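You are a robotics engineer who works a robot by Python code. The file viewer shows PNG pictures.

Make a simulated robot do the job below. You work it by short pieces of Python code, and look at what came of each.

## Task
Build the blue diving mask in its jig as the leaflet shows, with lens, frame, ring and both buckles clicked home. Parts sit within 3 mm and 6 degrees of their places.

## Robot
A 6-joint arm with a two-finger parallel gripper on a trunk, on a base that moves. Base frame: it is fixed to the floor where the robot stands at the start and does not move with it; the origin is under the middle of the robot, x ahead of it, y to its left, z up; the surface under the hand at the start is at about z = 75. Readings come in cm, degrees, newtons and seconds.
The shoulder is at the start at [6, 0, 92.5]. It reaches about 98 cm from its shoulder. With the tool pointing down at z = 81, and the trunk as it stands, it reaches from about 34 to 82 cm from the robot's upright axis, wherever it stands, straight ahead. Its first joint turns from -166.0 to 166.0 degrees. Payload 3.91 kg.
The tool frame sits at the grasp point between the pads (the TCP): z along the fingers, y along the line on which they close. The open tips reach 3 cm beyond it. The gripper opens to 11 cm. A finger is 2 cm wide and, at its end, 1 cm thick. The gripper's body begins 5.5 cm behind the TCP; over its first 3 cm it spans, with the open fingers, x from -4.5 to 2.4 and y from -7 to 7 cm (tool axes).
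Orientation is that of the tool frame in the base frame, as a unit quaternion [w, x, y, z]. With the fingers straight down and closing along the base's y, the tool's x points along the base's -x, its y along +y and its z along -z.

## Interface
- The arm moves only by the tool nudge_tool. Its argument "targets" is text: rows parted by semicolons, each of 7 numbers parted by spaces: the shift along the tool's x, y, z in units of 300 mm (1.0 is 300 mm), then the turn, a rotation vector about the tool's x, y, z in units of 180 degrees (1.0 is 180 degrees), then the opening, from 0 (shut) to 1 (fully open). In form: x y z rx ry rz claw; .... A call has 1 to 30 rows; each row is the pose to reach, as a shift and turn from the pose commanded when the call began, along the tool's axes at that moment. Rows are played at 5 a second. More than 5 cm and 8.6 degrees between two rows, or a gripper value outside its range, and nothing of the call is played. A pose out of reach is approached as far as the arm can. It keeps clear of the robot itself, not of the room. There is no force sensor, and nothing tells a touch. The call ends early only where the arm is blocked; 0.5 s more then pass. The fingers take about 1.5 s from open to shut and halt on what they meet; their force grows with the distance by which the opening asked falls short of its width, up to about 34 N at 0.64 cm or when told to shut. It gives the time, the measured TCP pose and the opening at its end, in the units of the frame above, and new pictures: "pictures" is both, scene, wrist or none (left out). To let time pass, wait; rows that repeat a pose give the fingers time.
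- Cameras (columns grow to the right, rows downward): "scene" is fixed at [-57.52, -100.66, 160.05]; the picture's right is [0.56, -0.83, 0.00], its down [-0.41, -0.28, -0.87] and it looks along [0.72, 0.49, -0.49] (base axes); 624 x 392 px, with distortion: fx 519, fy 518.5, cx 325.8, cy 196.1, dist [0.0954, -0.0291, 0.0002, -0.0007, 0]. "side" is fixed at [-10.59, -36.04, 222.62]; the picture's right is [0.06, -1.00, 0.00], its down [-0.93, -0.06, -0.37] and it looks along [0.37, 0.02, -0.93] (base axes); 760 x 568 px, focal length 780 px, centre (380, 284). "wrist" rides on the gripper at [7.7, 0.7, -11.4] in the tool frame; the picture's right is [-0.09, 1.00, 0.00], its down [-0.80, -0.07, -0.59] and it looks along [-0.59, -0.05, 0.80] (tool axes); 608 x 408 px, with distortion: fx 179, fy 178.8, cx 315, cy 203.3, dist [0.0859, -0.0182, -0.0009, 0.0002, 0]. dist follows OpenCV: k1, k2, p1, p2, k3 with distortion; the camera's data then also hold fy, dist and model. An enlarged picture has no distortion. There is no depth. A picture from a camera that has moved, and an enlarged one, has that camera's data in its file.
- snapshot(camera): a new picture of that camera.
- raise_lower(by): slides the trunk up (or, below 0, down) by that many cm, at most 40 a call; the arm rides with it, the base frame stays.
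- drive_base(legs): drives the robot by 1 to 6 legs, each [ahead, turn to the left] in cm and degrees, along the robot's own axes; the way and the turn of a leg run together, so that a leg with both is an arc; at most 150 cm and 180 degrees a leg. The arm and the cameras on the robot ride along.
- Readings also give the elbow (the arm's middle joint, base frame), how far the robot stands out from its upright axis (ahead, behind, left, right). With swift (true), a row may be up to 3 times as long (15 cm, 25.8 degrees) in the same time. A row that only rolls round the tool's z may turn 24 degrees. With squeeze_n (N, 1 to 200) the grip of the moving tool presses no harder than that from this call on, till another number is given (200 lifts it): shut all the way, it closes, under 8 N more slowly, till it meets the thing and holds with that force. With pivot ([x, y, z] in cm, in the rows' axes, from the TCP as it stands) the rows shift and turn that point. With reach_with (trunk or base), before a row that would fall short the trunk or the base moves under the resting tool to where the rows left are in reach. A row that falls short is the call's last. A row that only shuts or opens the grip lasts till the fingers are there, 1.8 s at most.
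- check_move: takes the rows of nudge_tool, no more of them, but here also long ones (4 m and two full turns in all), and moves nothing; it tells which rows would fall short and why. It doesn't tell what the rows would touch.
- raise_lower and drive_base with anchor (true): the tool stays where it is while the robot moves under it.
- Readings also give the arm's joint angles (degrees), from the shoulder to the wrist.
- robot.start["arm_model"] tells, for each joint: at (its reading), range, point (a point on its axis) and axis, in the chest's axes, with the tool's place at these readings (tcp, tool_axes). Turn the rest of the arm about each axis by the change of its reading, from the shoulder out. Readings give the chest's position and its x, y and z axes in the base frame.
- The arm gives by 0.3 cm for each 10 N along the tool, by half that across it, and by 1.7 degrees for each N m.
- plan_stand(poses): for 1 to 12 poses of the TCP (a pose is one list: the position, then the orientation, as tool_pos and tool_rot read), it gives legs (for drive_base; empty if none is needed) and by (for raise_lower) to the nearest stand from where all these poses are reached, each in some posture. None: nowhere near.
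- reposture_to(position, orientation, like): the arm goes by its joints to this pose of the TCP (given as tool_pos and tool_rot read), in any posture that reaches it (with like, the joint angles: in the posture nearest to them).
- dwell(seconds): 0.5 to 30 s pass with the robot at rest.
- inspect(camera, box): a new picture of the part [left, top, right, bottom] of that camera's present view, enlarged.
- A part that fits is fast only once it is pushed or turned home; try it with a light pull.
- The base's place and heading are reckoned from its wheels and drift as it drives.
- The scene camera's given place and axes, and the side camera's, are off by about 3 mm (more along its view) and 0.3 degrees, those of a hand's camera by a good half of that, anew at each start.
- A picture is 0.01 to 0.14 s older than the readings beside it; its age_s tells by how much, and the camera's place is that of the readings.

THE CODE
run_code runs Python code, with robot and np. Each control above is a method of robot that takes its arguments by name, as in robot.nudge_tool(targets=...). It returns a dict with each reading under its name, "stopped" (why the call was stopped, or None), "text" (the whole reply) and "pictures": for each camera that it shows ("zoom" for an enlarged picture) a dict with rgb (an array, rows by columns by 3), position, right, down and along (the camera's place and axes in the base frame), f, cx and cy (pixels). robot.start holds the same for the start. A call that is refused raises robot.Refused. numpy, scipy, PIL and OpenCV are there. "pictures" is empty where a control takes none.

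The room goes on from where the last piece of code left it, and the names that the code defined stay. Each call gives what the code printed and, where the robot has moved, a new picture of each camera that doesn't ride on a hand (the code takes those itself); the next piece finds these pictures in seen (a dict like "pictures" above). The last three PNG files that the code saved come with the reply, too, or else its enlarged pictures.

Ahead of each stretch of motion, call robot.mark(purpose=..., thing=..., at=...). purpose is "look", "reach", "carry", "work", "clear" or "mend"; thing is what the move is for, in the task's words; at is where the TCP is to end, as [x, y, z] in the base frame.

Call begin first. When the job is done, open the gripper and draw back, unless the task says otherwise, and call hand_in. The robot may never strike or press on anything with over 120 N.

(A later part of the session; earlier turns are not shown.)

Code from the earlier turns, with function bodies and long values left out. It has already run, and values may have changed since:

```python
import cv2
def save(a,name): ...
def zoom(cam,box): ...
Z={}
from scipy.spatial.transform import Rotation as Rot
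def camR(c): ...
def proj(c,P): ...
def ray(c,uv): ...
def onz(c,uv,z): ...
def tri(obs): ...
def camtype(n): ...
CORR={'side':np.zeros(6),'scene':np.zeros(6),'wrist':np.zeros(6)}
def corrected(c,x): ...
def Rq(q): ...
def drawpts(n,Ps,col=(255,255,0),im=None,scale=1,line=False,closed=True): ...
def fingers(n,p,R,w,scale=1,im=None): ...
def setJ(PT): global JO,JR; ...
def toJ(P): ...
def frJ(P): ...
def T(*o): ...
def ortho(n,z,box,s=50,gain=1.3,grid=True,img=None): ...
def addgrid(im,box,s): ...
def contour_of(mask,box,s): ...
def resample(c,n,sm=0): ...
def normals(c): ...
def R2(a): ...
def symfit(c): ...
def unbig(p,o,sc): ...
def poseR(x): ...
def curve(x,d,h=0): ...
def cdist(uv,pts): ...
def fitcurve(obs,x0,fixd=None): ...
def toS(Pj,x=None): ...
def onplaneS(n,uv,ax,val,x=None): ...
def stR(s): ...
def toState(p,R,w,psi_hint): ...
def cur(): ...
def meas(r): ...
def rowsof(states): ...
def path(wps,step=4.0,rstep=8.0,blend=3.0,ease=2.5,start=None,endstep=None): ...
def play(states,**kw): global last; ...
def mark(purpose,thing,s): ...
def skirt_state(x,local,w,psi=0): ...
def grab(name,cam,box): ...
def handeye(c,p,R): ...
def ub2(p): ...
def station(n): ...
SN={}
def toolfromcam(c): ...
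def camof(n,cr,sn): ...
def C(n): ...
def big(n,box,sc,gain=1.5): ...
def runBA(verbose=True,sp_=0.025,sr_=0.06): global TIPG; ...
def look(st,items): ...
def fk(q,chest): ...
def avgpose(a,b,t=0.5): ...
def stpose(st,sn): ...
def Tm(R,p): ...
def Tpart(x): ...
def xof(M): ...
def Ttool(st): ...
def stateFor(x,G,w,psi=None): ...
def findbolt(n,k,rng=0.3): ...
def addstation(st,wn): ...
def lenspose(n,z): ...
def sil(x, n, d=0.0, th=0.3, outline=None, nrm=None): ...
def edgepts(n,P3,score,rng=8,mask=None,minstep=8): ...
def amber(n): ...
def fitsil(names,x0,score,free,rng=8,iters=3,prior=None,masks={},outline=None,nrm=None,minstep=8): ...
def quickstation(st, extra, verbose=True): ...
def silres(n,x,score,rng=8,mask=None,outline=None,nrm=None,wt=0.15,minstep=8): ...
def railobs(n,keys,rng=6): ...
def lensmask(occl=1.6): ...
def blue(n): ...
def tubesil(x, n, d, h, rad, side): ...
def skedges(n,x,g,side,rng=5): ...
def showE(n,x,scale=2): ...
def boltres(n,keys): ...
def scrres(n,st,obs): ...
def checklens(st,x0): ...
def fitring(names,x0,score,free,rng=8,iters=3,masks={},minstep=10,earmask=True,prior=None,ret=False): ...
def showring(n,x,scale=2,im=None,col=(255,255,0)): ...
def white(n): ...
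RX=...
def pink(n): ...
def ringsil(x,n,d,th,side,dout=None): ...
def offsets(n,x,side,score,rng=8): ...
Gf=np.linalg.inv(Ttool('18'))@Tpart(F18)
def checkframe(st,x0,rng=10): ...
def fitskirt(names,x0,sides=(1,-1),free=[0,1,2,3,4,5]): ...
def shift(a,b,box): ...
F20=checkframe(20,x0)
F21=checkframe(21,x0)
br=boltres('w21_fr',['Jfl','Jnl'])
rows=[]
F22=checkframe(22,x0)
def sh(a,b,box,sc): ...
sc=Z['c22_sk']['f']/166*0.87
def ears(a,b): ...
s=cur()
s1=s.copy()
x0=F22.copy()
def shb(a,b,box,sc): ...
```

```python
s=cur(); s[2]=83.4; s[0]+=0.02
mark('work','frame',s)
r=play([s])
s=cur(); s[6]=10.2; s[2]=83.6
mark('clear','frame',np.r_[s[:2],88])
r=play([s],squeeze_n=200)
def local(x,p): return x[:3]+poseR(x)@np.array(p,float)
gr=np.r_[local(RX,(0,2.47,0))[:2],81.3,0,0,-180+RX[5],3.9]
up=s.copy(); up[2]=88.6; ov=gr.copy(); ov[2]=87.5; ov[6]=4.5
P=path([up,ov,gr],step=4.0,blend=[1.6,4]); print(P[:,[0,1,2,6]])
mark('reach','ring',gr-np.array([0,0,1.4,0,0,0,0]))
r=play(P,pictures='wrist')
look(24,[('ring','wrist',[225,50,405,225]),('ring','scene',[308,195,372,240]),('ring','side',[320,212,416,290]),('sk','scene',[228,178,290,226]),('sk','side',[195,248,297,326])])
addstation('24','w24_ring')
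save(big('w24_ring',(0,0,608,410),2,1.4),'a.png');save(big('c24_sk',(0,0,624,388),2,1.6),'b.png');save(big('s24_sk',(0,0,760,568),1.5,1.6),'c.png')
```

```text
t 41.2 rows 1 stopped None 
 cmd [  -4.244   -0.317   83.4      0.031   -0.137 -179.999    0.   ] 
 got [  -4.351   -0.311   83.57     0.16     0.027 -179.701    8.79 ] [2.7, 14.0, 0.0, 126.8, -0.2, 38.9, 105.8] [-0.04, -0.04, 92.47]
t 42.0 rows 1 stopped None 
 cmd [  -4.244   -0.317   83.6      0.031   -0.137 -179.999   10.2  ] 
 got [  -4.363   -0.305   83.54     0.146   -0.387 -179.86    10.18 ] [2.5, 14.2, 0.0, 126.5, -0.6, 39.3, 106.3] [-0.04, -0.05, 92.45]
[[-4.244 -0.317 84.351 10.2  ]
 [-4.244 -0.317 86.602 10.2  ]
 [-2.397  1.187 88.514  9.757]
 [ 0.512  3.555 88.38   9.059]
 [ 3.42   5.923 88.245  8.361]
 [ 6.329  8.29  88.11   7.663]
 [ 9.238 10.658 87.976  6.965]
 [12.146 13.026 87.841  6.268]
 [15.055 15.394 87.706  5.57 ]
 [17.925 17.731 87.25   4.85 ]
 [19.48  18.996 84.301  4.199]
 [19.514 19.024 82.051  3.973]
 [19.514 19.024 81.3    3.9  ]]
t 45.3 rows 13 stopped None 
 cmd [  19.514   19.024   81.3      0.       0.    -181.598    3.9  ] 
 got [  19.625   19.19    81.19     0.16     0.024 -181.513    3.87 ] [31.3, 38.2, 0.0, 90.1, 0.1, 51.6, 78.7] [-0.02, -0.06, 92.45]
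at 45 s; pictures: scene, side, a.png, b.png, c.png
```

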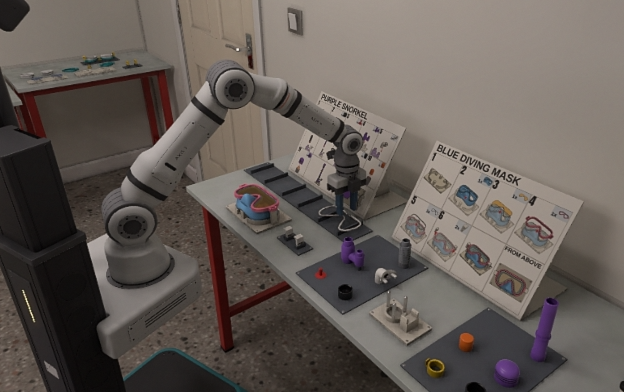

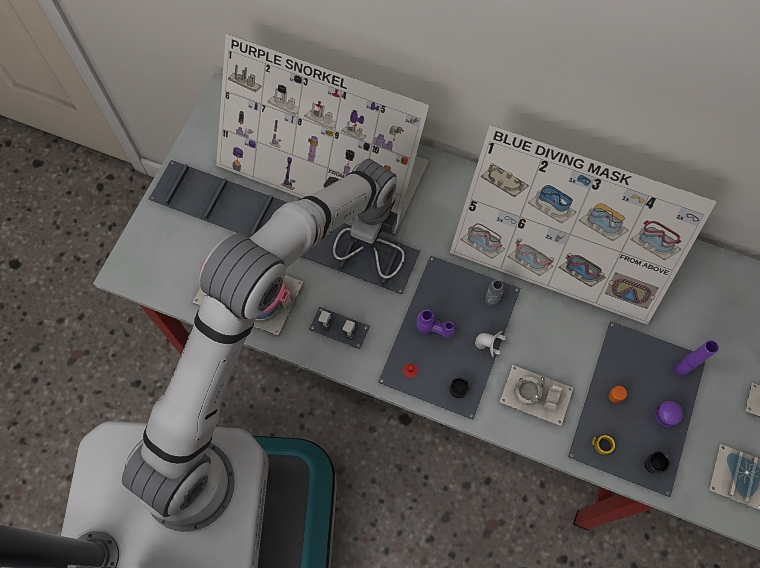

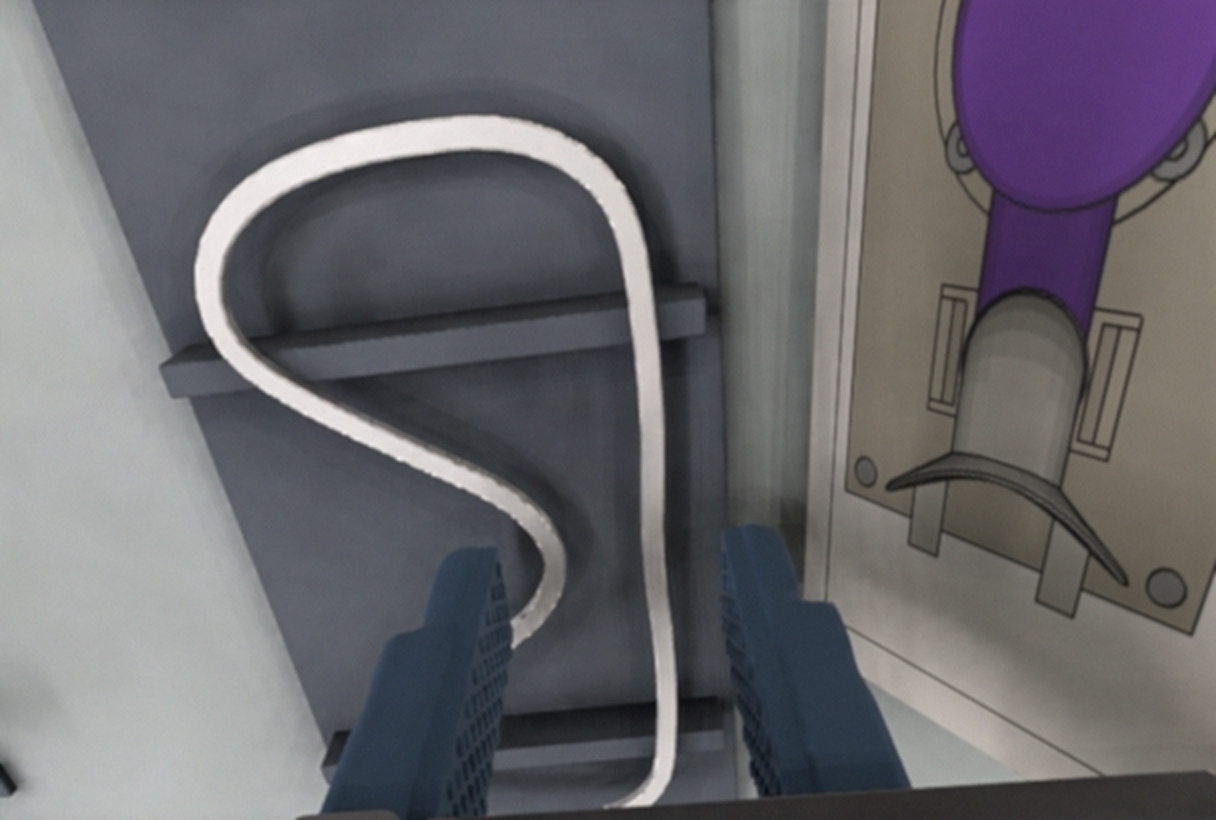

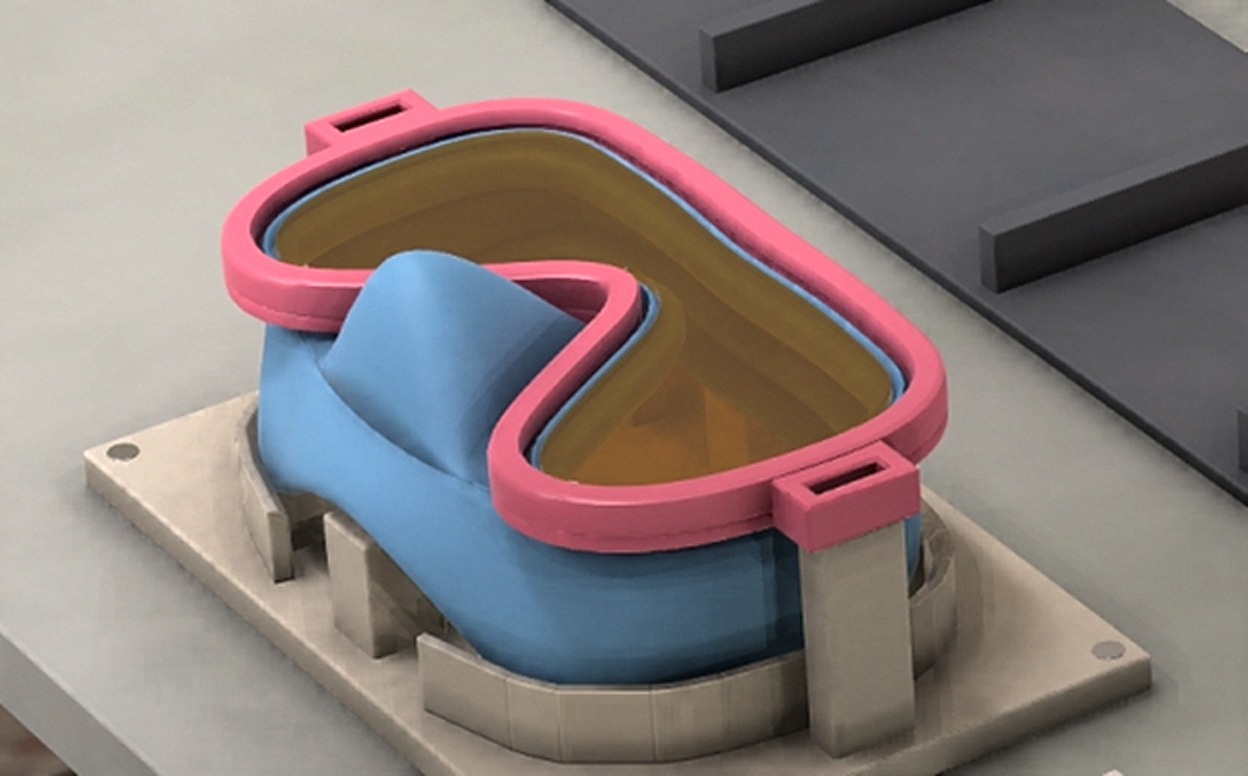

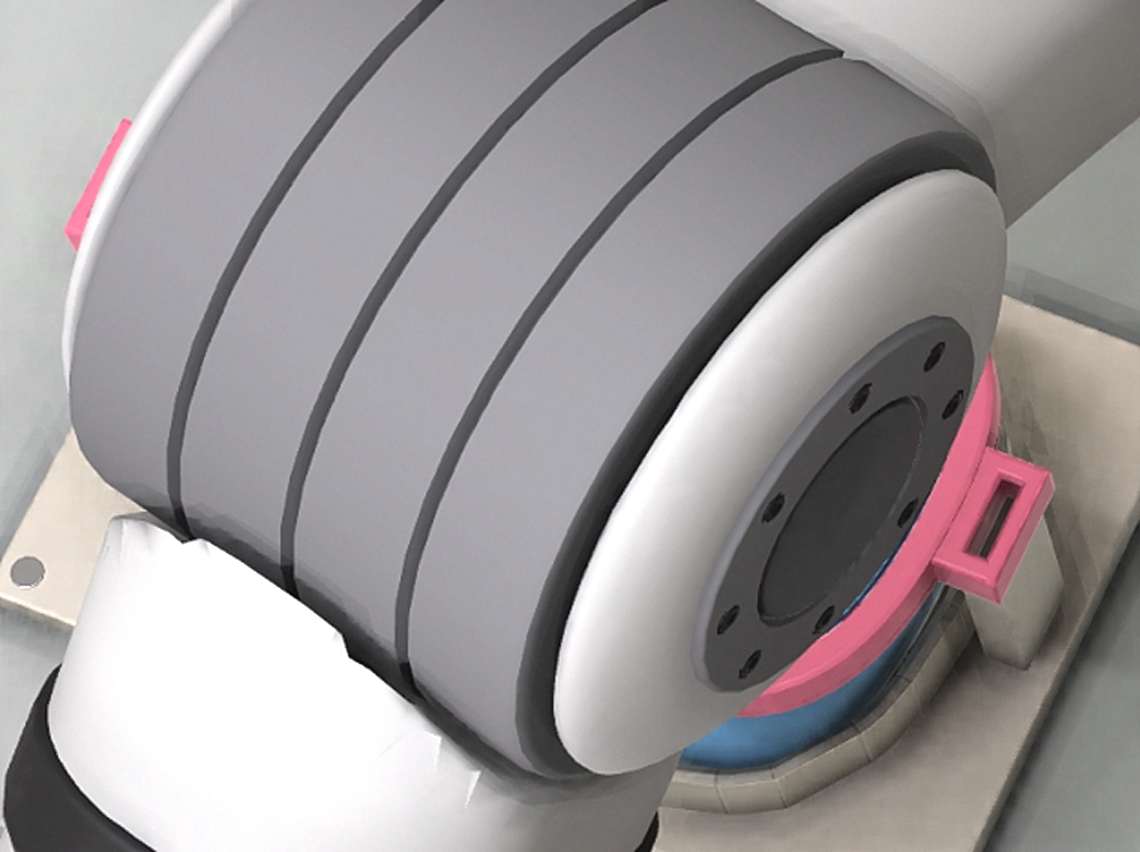

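```python
F24=fitring(['c24_sk','s24_sk'],F22,pink,[0,1,2,3,4,5],rng=6); ears('c22_sk','c24_sk')
def ringres(n,x,rng=8,wt=0.4):
    P=[frJ(ringsil(x,n,x[o],x[o+1],sd)) for sd,o in ((1,6),(-1,8))]
    E=[edgepts(n,toJ(p),white(n)*sd,rng,None,40)[0] for p,sd in zip(P,(1,-1))]
    return lambda sn: wt*np.concatenate([np.clip(cdist(proj(camof(n,CORR,sn),p),e),-20,20) for p,e in zip(P,E)])
RX[7]=0.02; RX[9]=0.02
for it in range(3): quickstation('24',ringres('w24_ring',RX,12 if it==0 else 5))
print(local(RX,(0,2.47,0)))
save(showring('w24_ring',RX),'a.png');save(fingers('c24_ring',*stpose('24',SN),3.9+0.16,scale=2,im=showring('c24_ring',RX)),'b.png')
```

```text
[ 0.007 -0.195 80.986 -0.194 -0.23  -0.054  0.925  0.996  0.329  1.023] {('c24_sk', 1): 263, ('c24_sk', -1): 139, ('s24_sk', 1): 30, ('s24_sk', -1): 43} med 0.26
L ear (array([ 0.005, -0.031], dtype=float32), 0.999) R ear (array([-0.015,  0.017], dtype=float32), 0.982) apex (array([-0.017, -0.015], dtype=float32), 0.993)
24 true [  19.545   19.204   81.226    0.281    0.013 -181.467] cmd [  19.514   19.024   81.3     -0.       0.    -181.598] rms 0.24
24 true [  19.545   19.205   81.228    0.28     0.014 -181.462] cmd [  19.514   19.024   81.3     -0.       0.    -181.598] rms 0.21
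24 true [  19.545   19.206   81.228    0.281    0.012 -181.461] cmd [  19.514   19.024   81.3     -0.       0.    -181.598] rms 0.21
[19.514 19.024 77.117]
at 45 s; pictures: a.png, b.png
```

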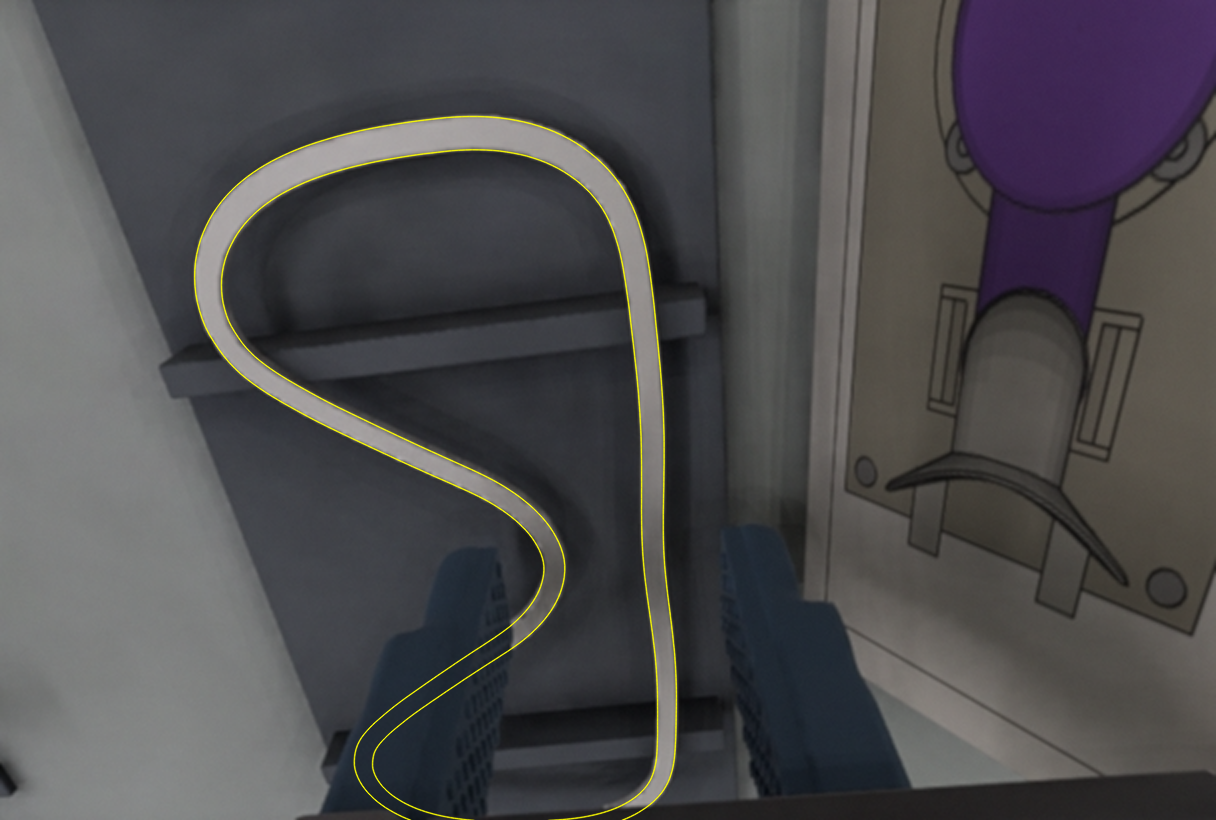

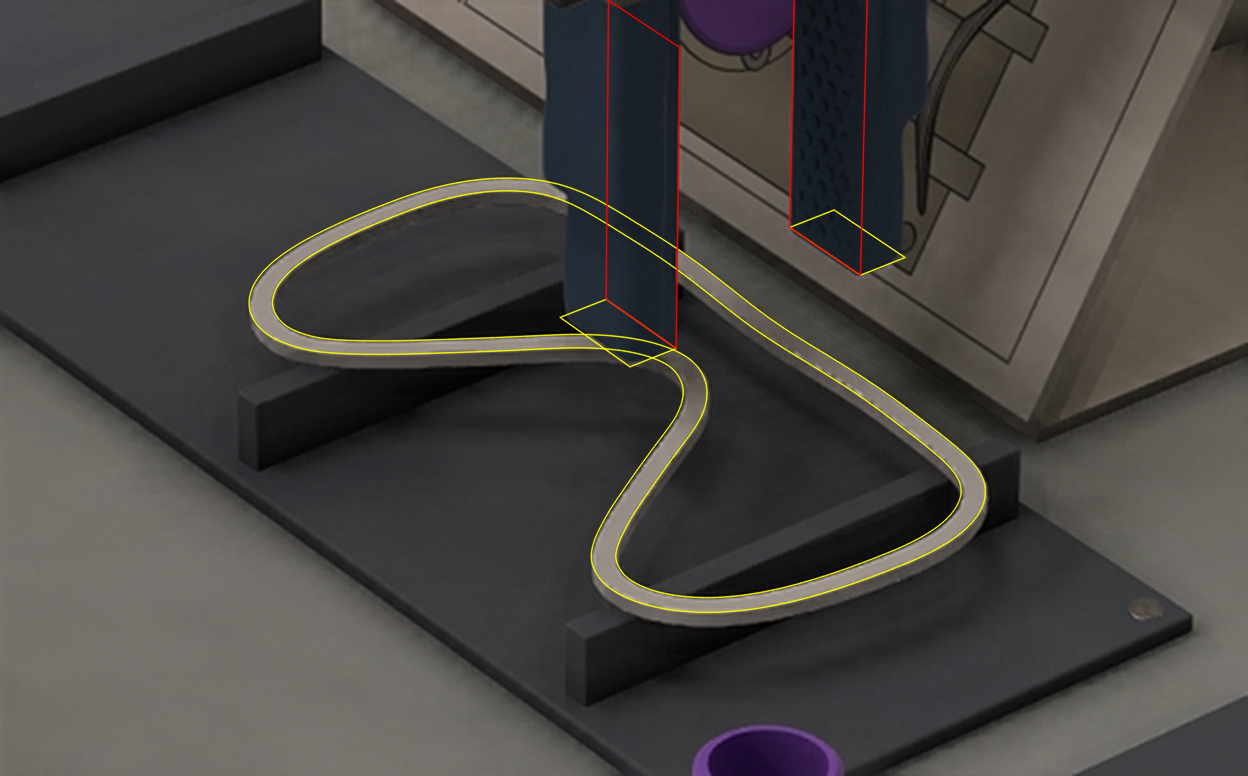

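```python
s=cur(); s[0]-=0.02; s[1]=18.82; s[2]=79.96; s[6]=3.5; s[3]=-0.15
mark('reach','ring',s)
r=play(path([s],step=0.9,ease=1.5),pictures='wrist')
look(25,[('ring','wrist',[225,50,405,225]),('ring','scene',[308,195,372,240])])
addstation('25','w25_ring')
for it in range(3): quickstation('25',ringres('w25_ring',RX,12 if it==0 else 5))
save(showring('w25_ring',RX),'a.png');save(fingers('c25_ring',*stpose('25',SN),3.5+0.16,scale=2,im=showring('c25_ring',RX)),'b.png')
```

```text
t 46.3 rows 3 stopped None 
 cmd [  19.494   18.82    79.96    -0.15     0.    -181.598    3.5  ] 
 got [  19.483   18.952   79.93     0.16     0.024 -181.513    3.59 ] [31.4, 38.8, 0.0, 91.1, 0.1, 49.8, 78.6] [-0.03, -0.05, 92.45]
25 true [  19.576   18.918   79.932    0.235    0.051 -181.459] cmd [  19.494   18.82    79.96    -0.15     0.    -181.598] rms 0.23
25 true [  19.575   18.918   79.934    0.238    0.046 -181.456] cmd [  19.494   18.82    79.96    -0.15     0.    -181.598] rms 0.22
25 true [  19.575   18.919   79.934    0.239    0.045 -181.455] cmd [  19.494   18.82    79.96    -0.15     0.    -181.598] rms 0.22
at 46 s; pictures: scene, side, a.png, b.png
```

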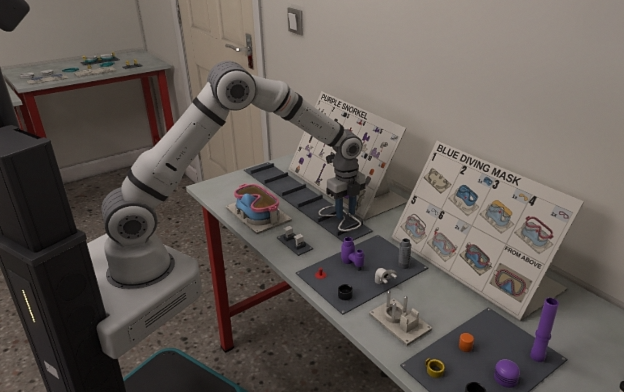

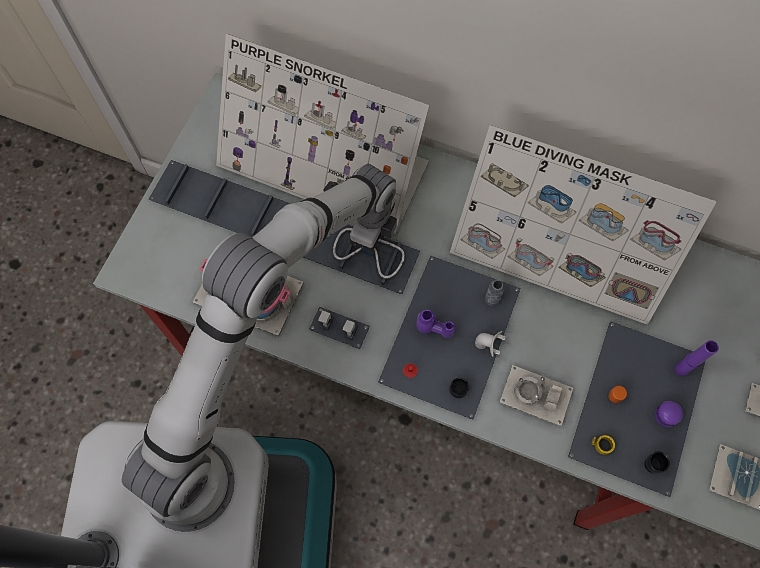

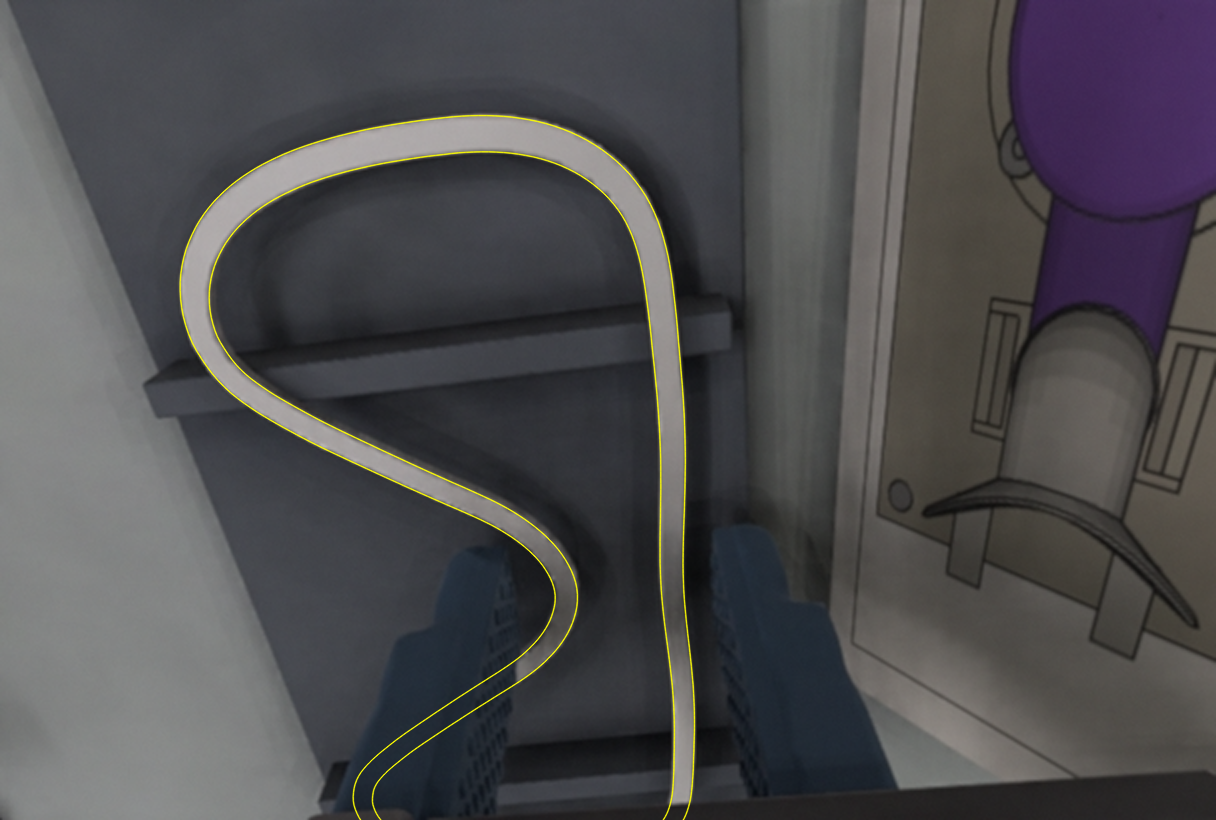

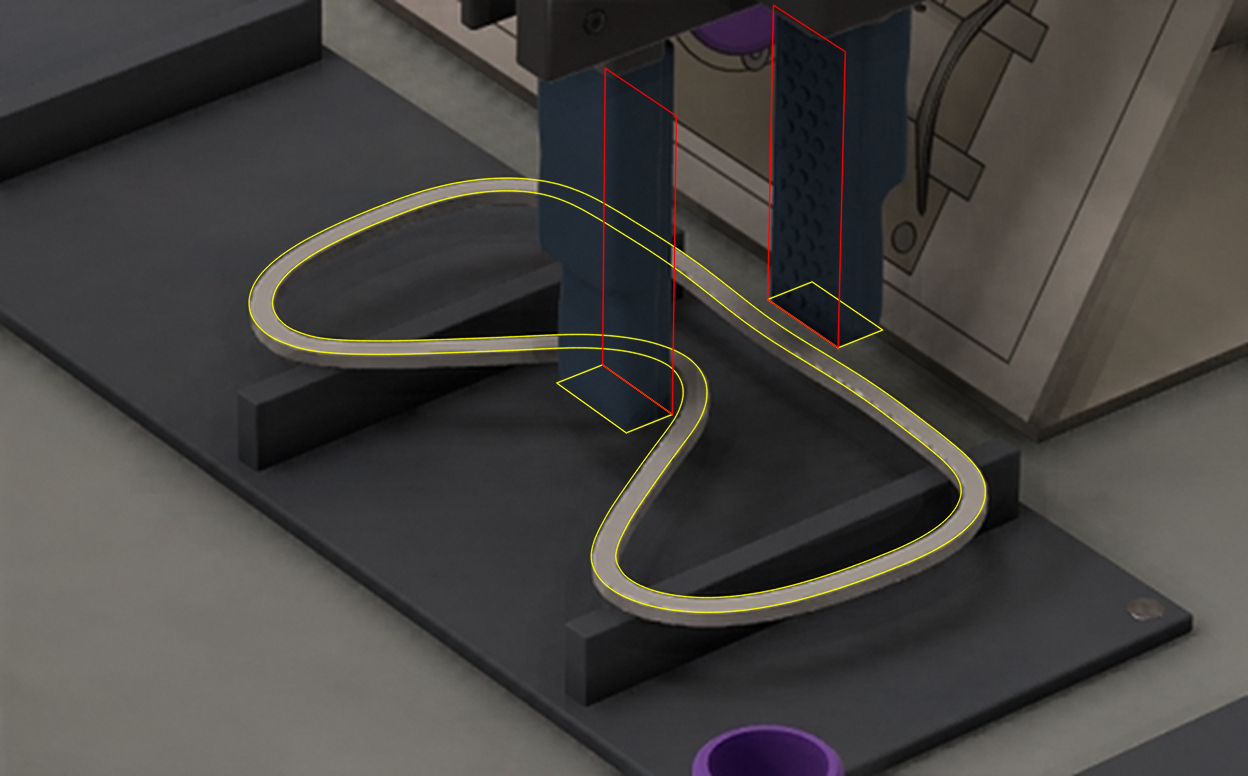

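```python
s=cur(); s[6]=0
r=play([s],squeeze_n=8,pictures='wrist')
look(26,[('ring','wrist',[225,50,405,225]),('ring','scene',[308,195,372,240])])
addstation('26','w26_ring')
save(big('w26_ring',(0,0,608,410),2,1.4),'a.png');save(big('c26_ring',(0,0,624,388),2,1.6),'b.png')
```

```text
t 47.4 rows 1 stopped None 
 cmd [  19.494   18.82    79.96    -0.15     0.    -181.598    0.   ] 
 got [  19.524   18.829   79.91     0.068    0.092 -181.513    2.72 ] [31.3, 38.9, 0.0, 91.0, 0.1, 50.0, 78.6] [-0.04, -0.05, 92.45]
at 47 s; pictures: scene, side, a.png, b.png
```

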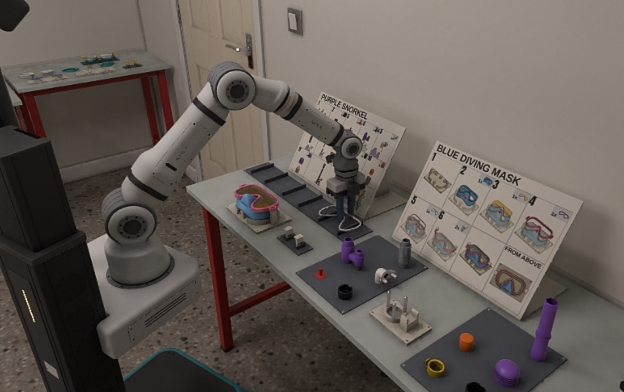

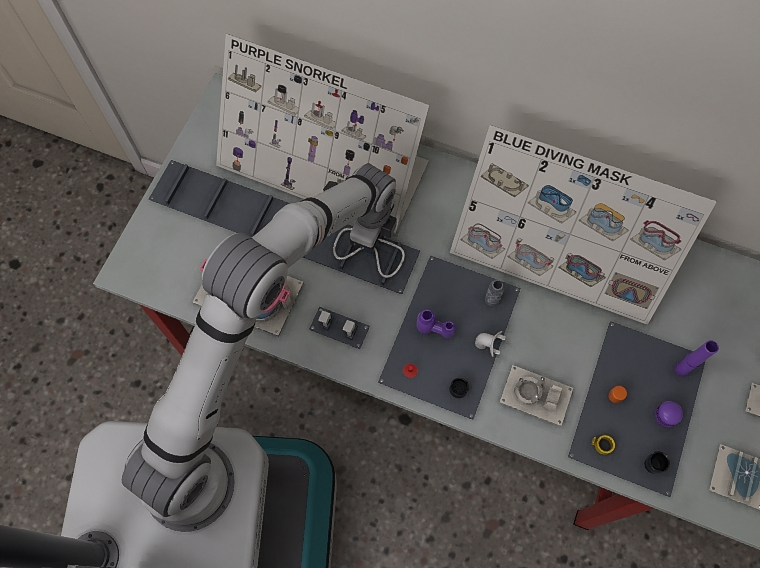

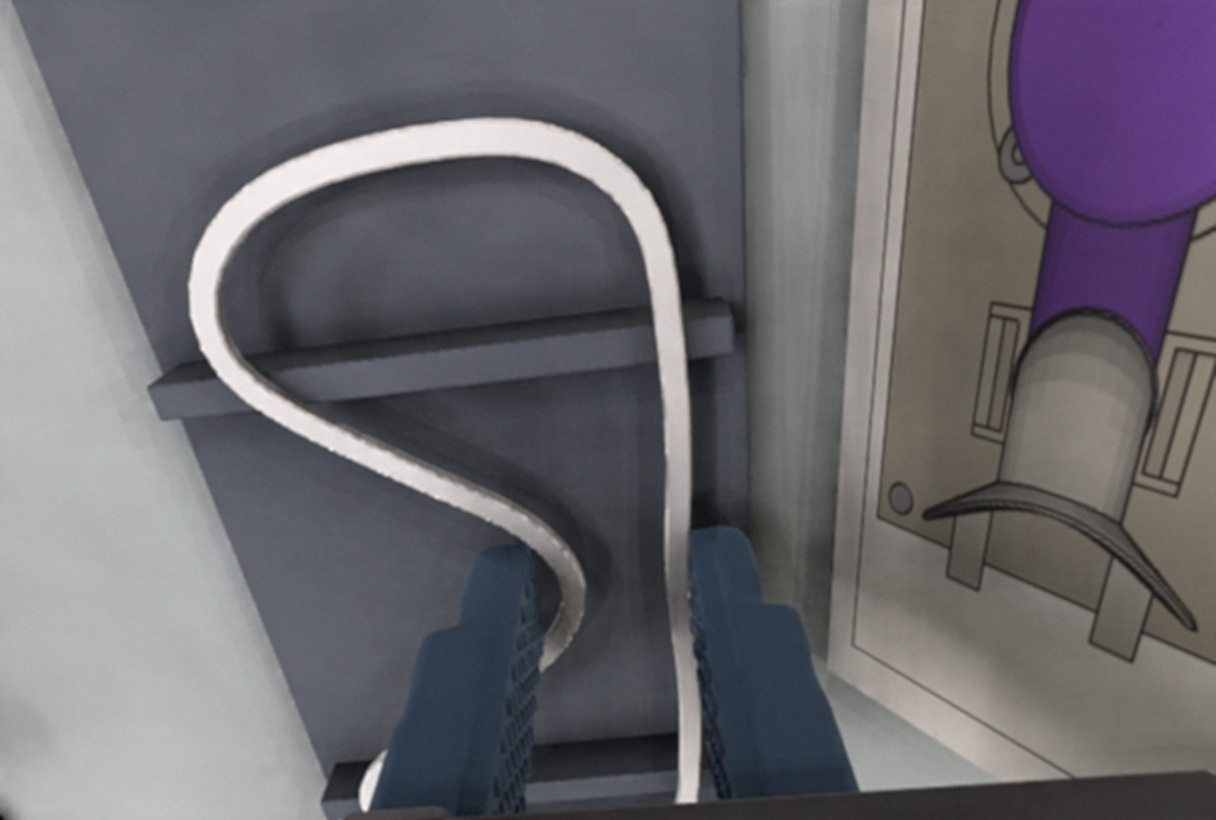

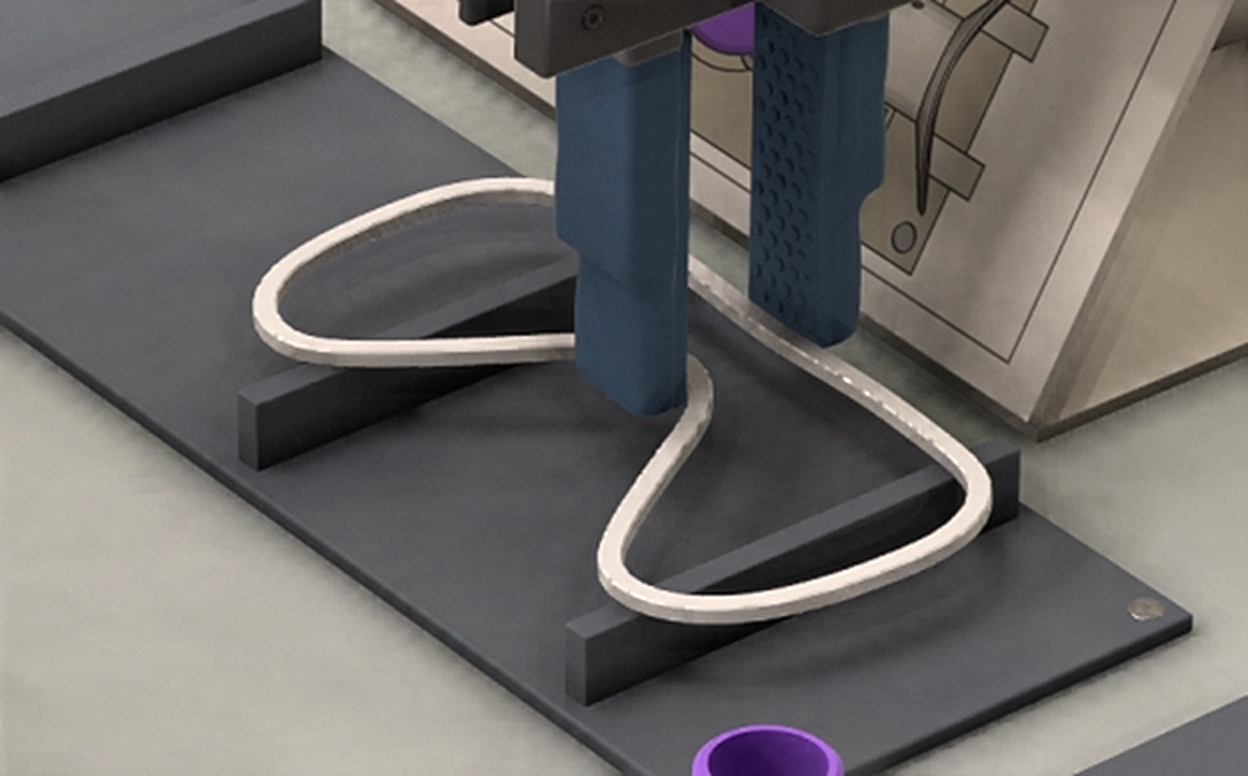

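```python
s=cur(); s[2]+=2.5
mark('carry','ring',np.array([0.0,2.15,84.55]))
r=play(path([s],step=1.5,ease=2),pictures='wrist')
look(27,[('ring','wrist',[225,50,405,225]),('ring','scene',[308,190,372,235])])
addstation('27','w27_ring')
x0=RX.copy(); x0[:3]=toState(*stpose('27',SN),0,-180)[:3]+np.array([-0.07,-2.33,-2.82])
R27=fitring(['w27_ring'],x0,white,[0,1,2,3,4,5],earmask=False,rng=10,iters=4,minstep=40)
Gr=np.linalg.inv(Ttool('27'))@Tpart(R27); print(Gr)
fitring(['c27_ring'],R27,white,[0,1,3,4,5],earmask=False,rng=6,iters=3,minstep=30)
save(showring('w27_ring',R27),'a.png');save(big('c27_ring',(0,0,624,388),2,1.6),'b.png')
```

```text
t 48.5 rows 4 stopped None 
 cmd [  19.494   18.82    82.46    -0.15     0.    -181.598    0.   ] 
 got [  19.332   18.649   82.45     0.068    0.092 -181.513    2.74 ] [31.2, 36.7, 0.0, 90.6, 0.1, 52.7, 78.7] [-0.03, -0.05, 92.45]
[19.235 16.4   79.545 -1.178 -0.224 -1.359  0.21   0.02  -0.201  0.02 ] {('w27_ring', 1): 232, ('w27_ring', -1): 226} med 0.26
[[-1.     0.001  0.005  0.01 ]
 [ 0.002  1.     0.022 -2.272]
 [-0.005  0.022 -1.     2.897]
 [ 0.     0.     0.     1.   ]]
[19.209 16.575 79.545  0.117 -0.02  -1.241  0.21   0.02  -0.201  0.02 ] {('c27_ring', 1): 279, ('c27_ring', -1): 256} med 0.25
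at 49 s; pictures: scene, side, a.png, b.png
```

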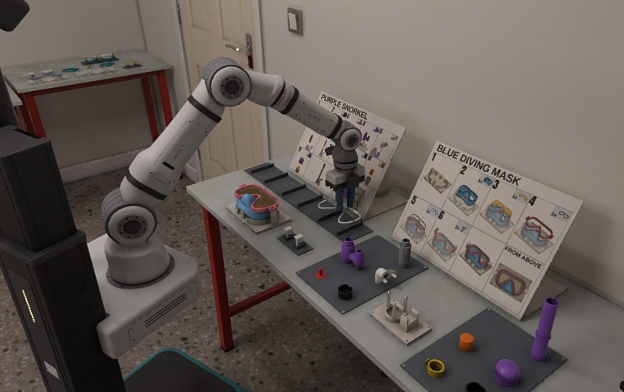

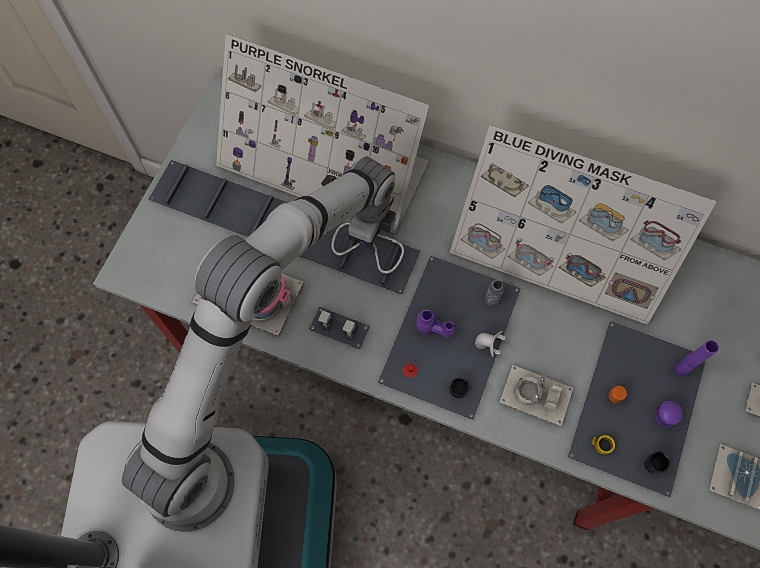

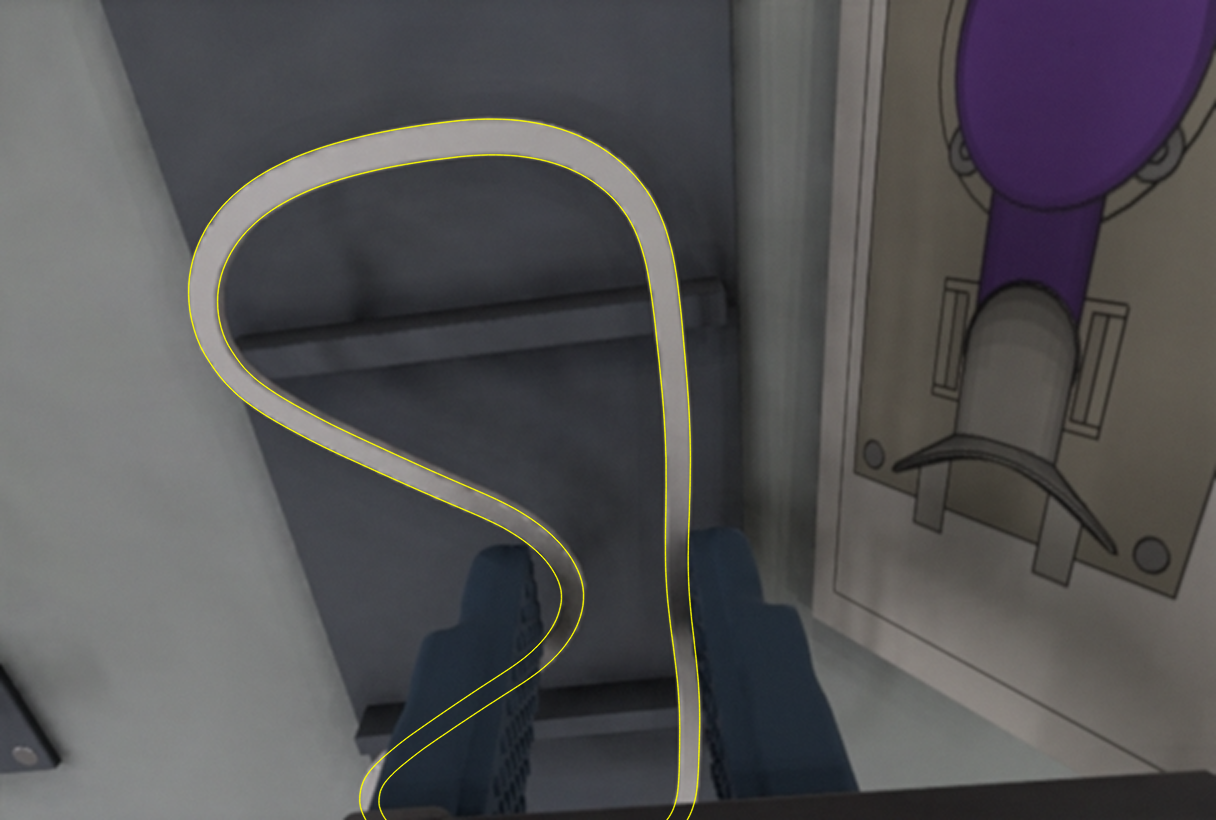

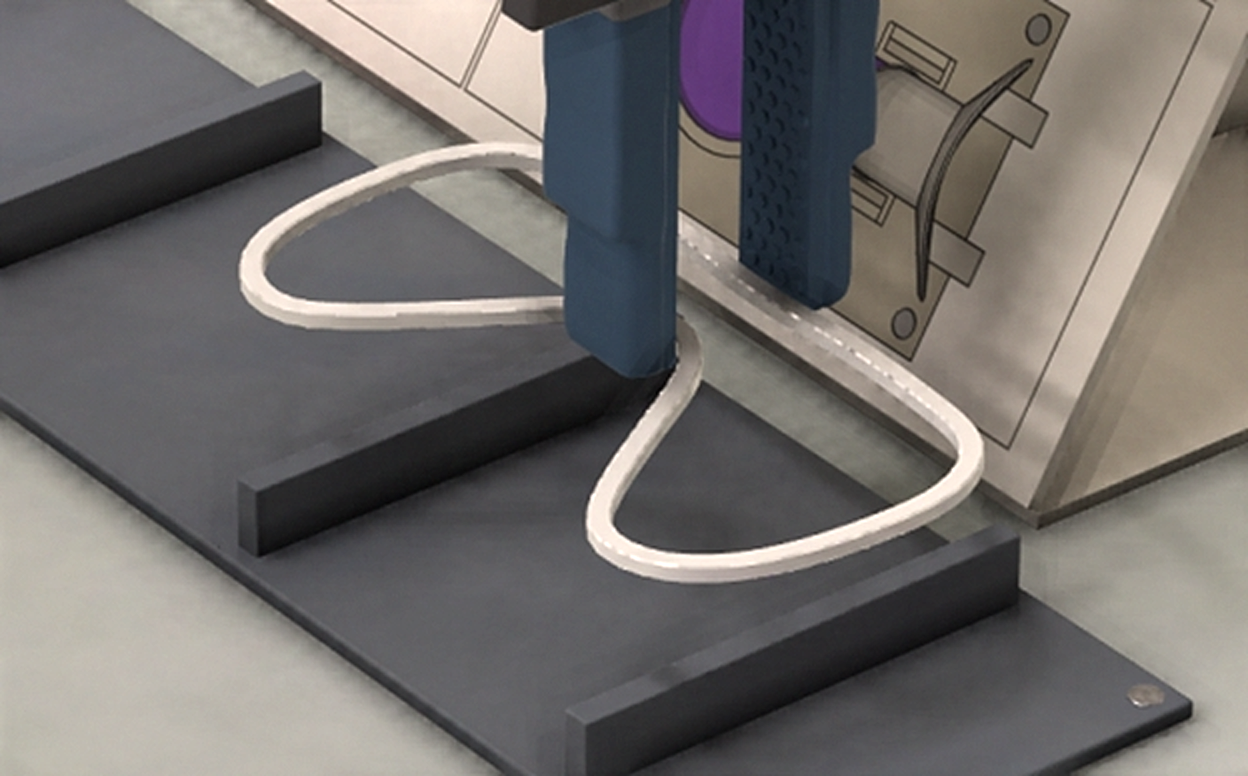

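```python
Gr_=Gr.copy(); Gr_[:3,:3]=np.diag([-1.,1,-1])@Rot.from_euler('z',0.1,degrees=True).as_matrix(); Gr_[2,3]=2.87
hov=stateFor([0.01,-0.19,82.25,0,0,-0.03],Gr_,0); hov[1]-=0.1; hov[3]=-0.1; print(hov)
c0=cur(); up=c0.copy(); up[2]=87.6; ov=hov.copy(); ov[2]=88.0
mark('carry','ring',hov-np.array([0,0,0.6,0,0,0,0]))
P=path([up,ov,hov],step=3.5,blend=[4,2.0],ease=3)
r=play(P,pictures='wrist')
def lightw(n):
    im=Z[n]['rgb'].astype(float); return im.min(-1)-0.6*(im.max(-1)-im.min(-1))
def checkring(st,x0,rng=8):
    look(st,[('ring','wrist',[205,50,415,225]),('sk','scene',[228,178,290,226]),('sk','side',[195,248,297,326])])
    addstation(str(st),'w%d_ring'%st); a,b,w='s%d_sk'%st,'c%d_sk'%st,'w%d_ring'%st
    save(big(w,(0,0,608,410),2,1.4),'a.png');save(big(b,(0,0,624,388),2,1.5),'b.png');save(big(a,(0,0,760,568),1.5,1.5),'c.png')
checkring(28,None)
```

```text
[   0.025    1.982   85.12    -0.1      0.    -180.13     0.   ]
t 51.5 rows 13 stopped None 
 cmd [   0.025    1.982   85.12    -0.1      0.    -180.13     0.   ] 
 got [   0.019    1.945   85.05    -0.067   -0.093 -180.021    2.74 ] [9.3, 13.9, 0.0, 123.8, 0.0, 42.4, 99.3] [-0.03, -0.05, 92.46]
at 51 s; pictures: scene, side, a.png, b.png, c.png
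```

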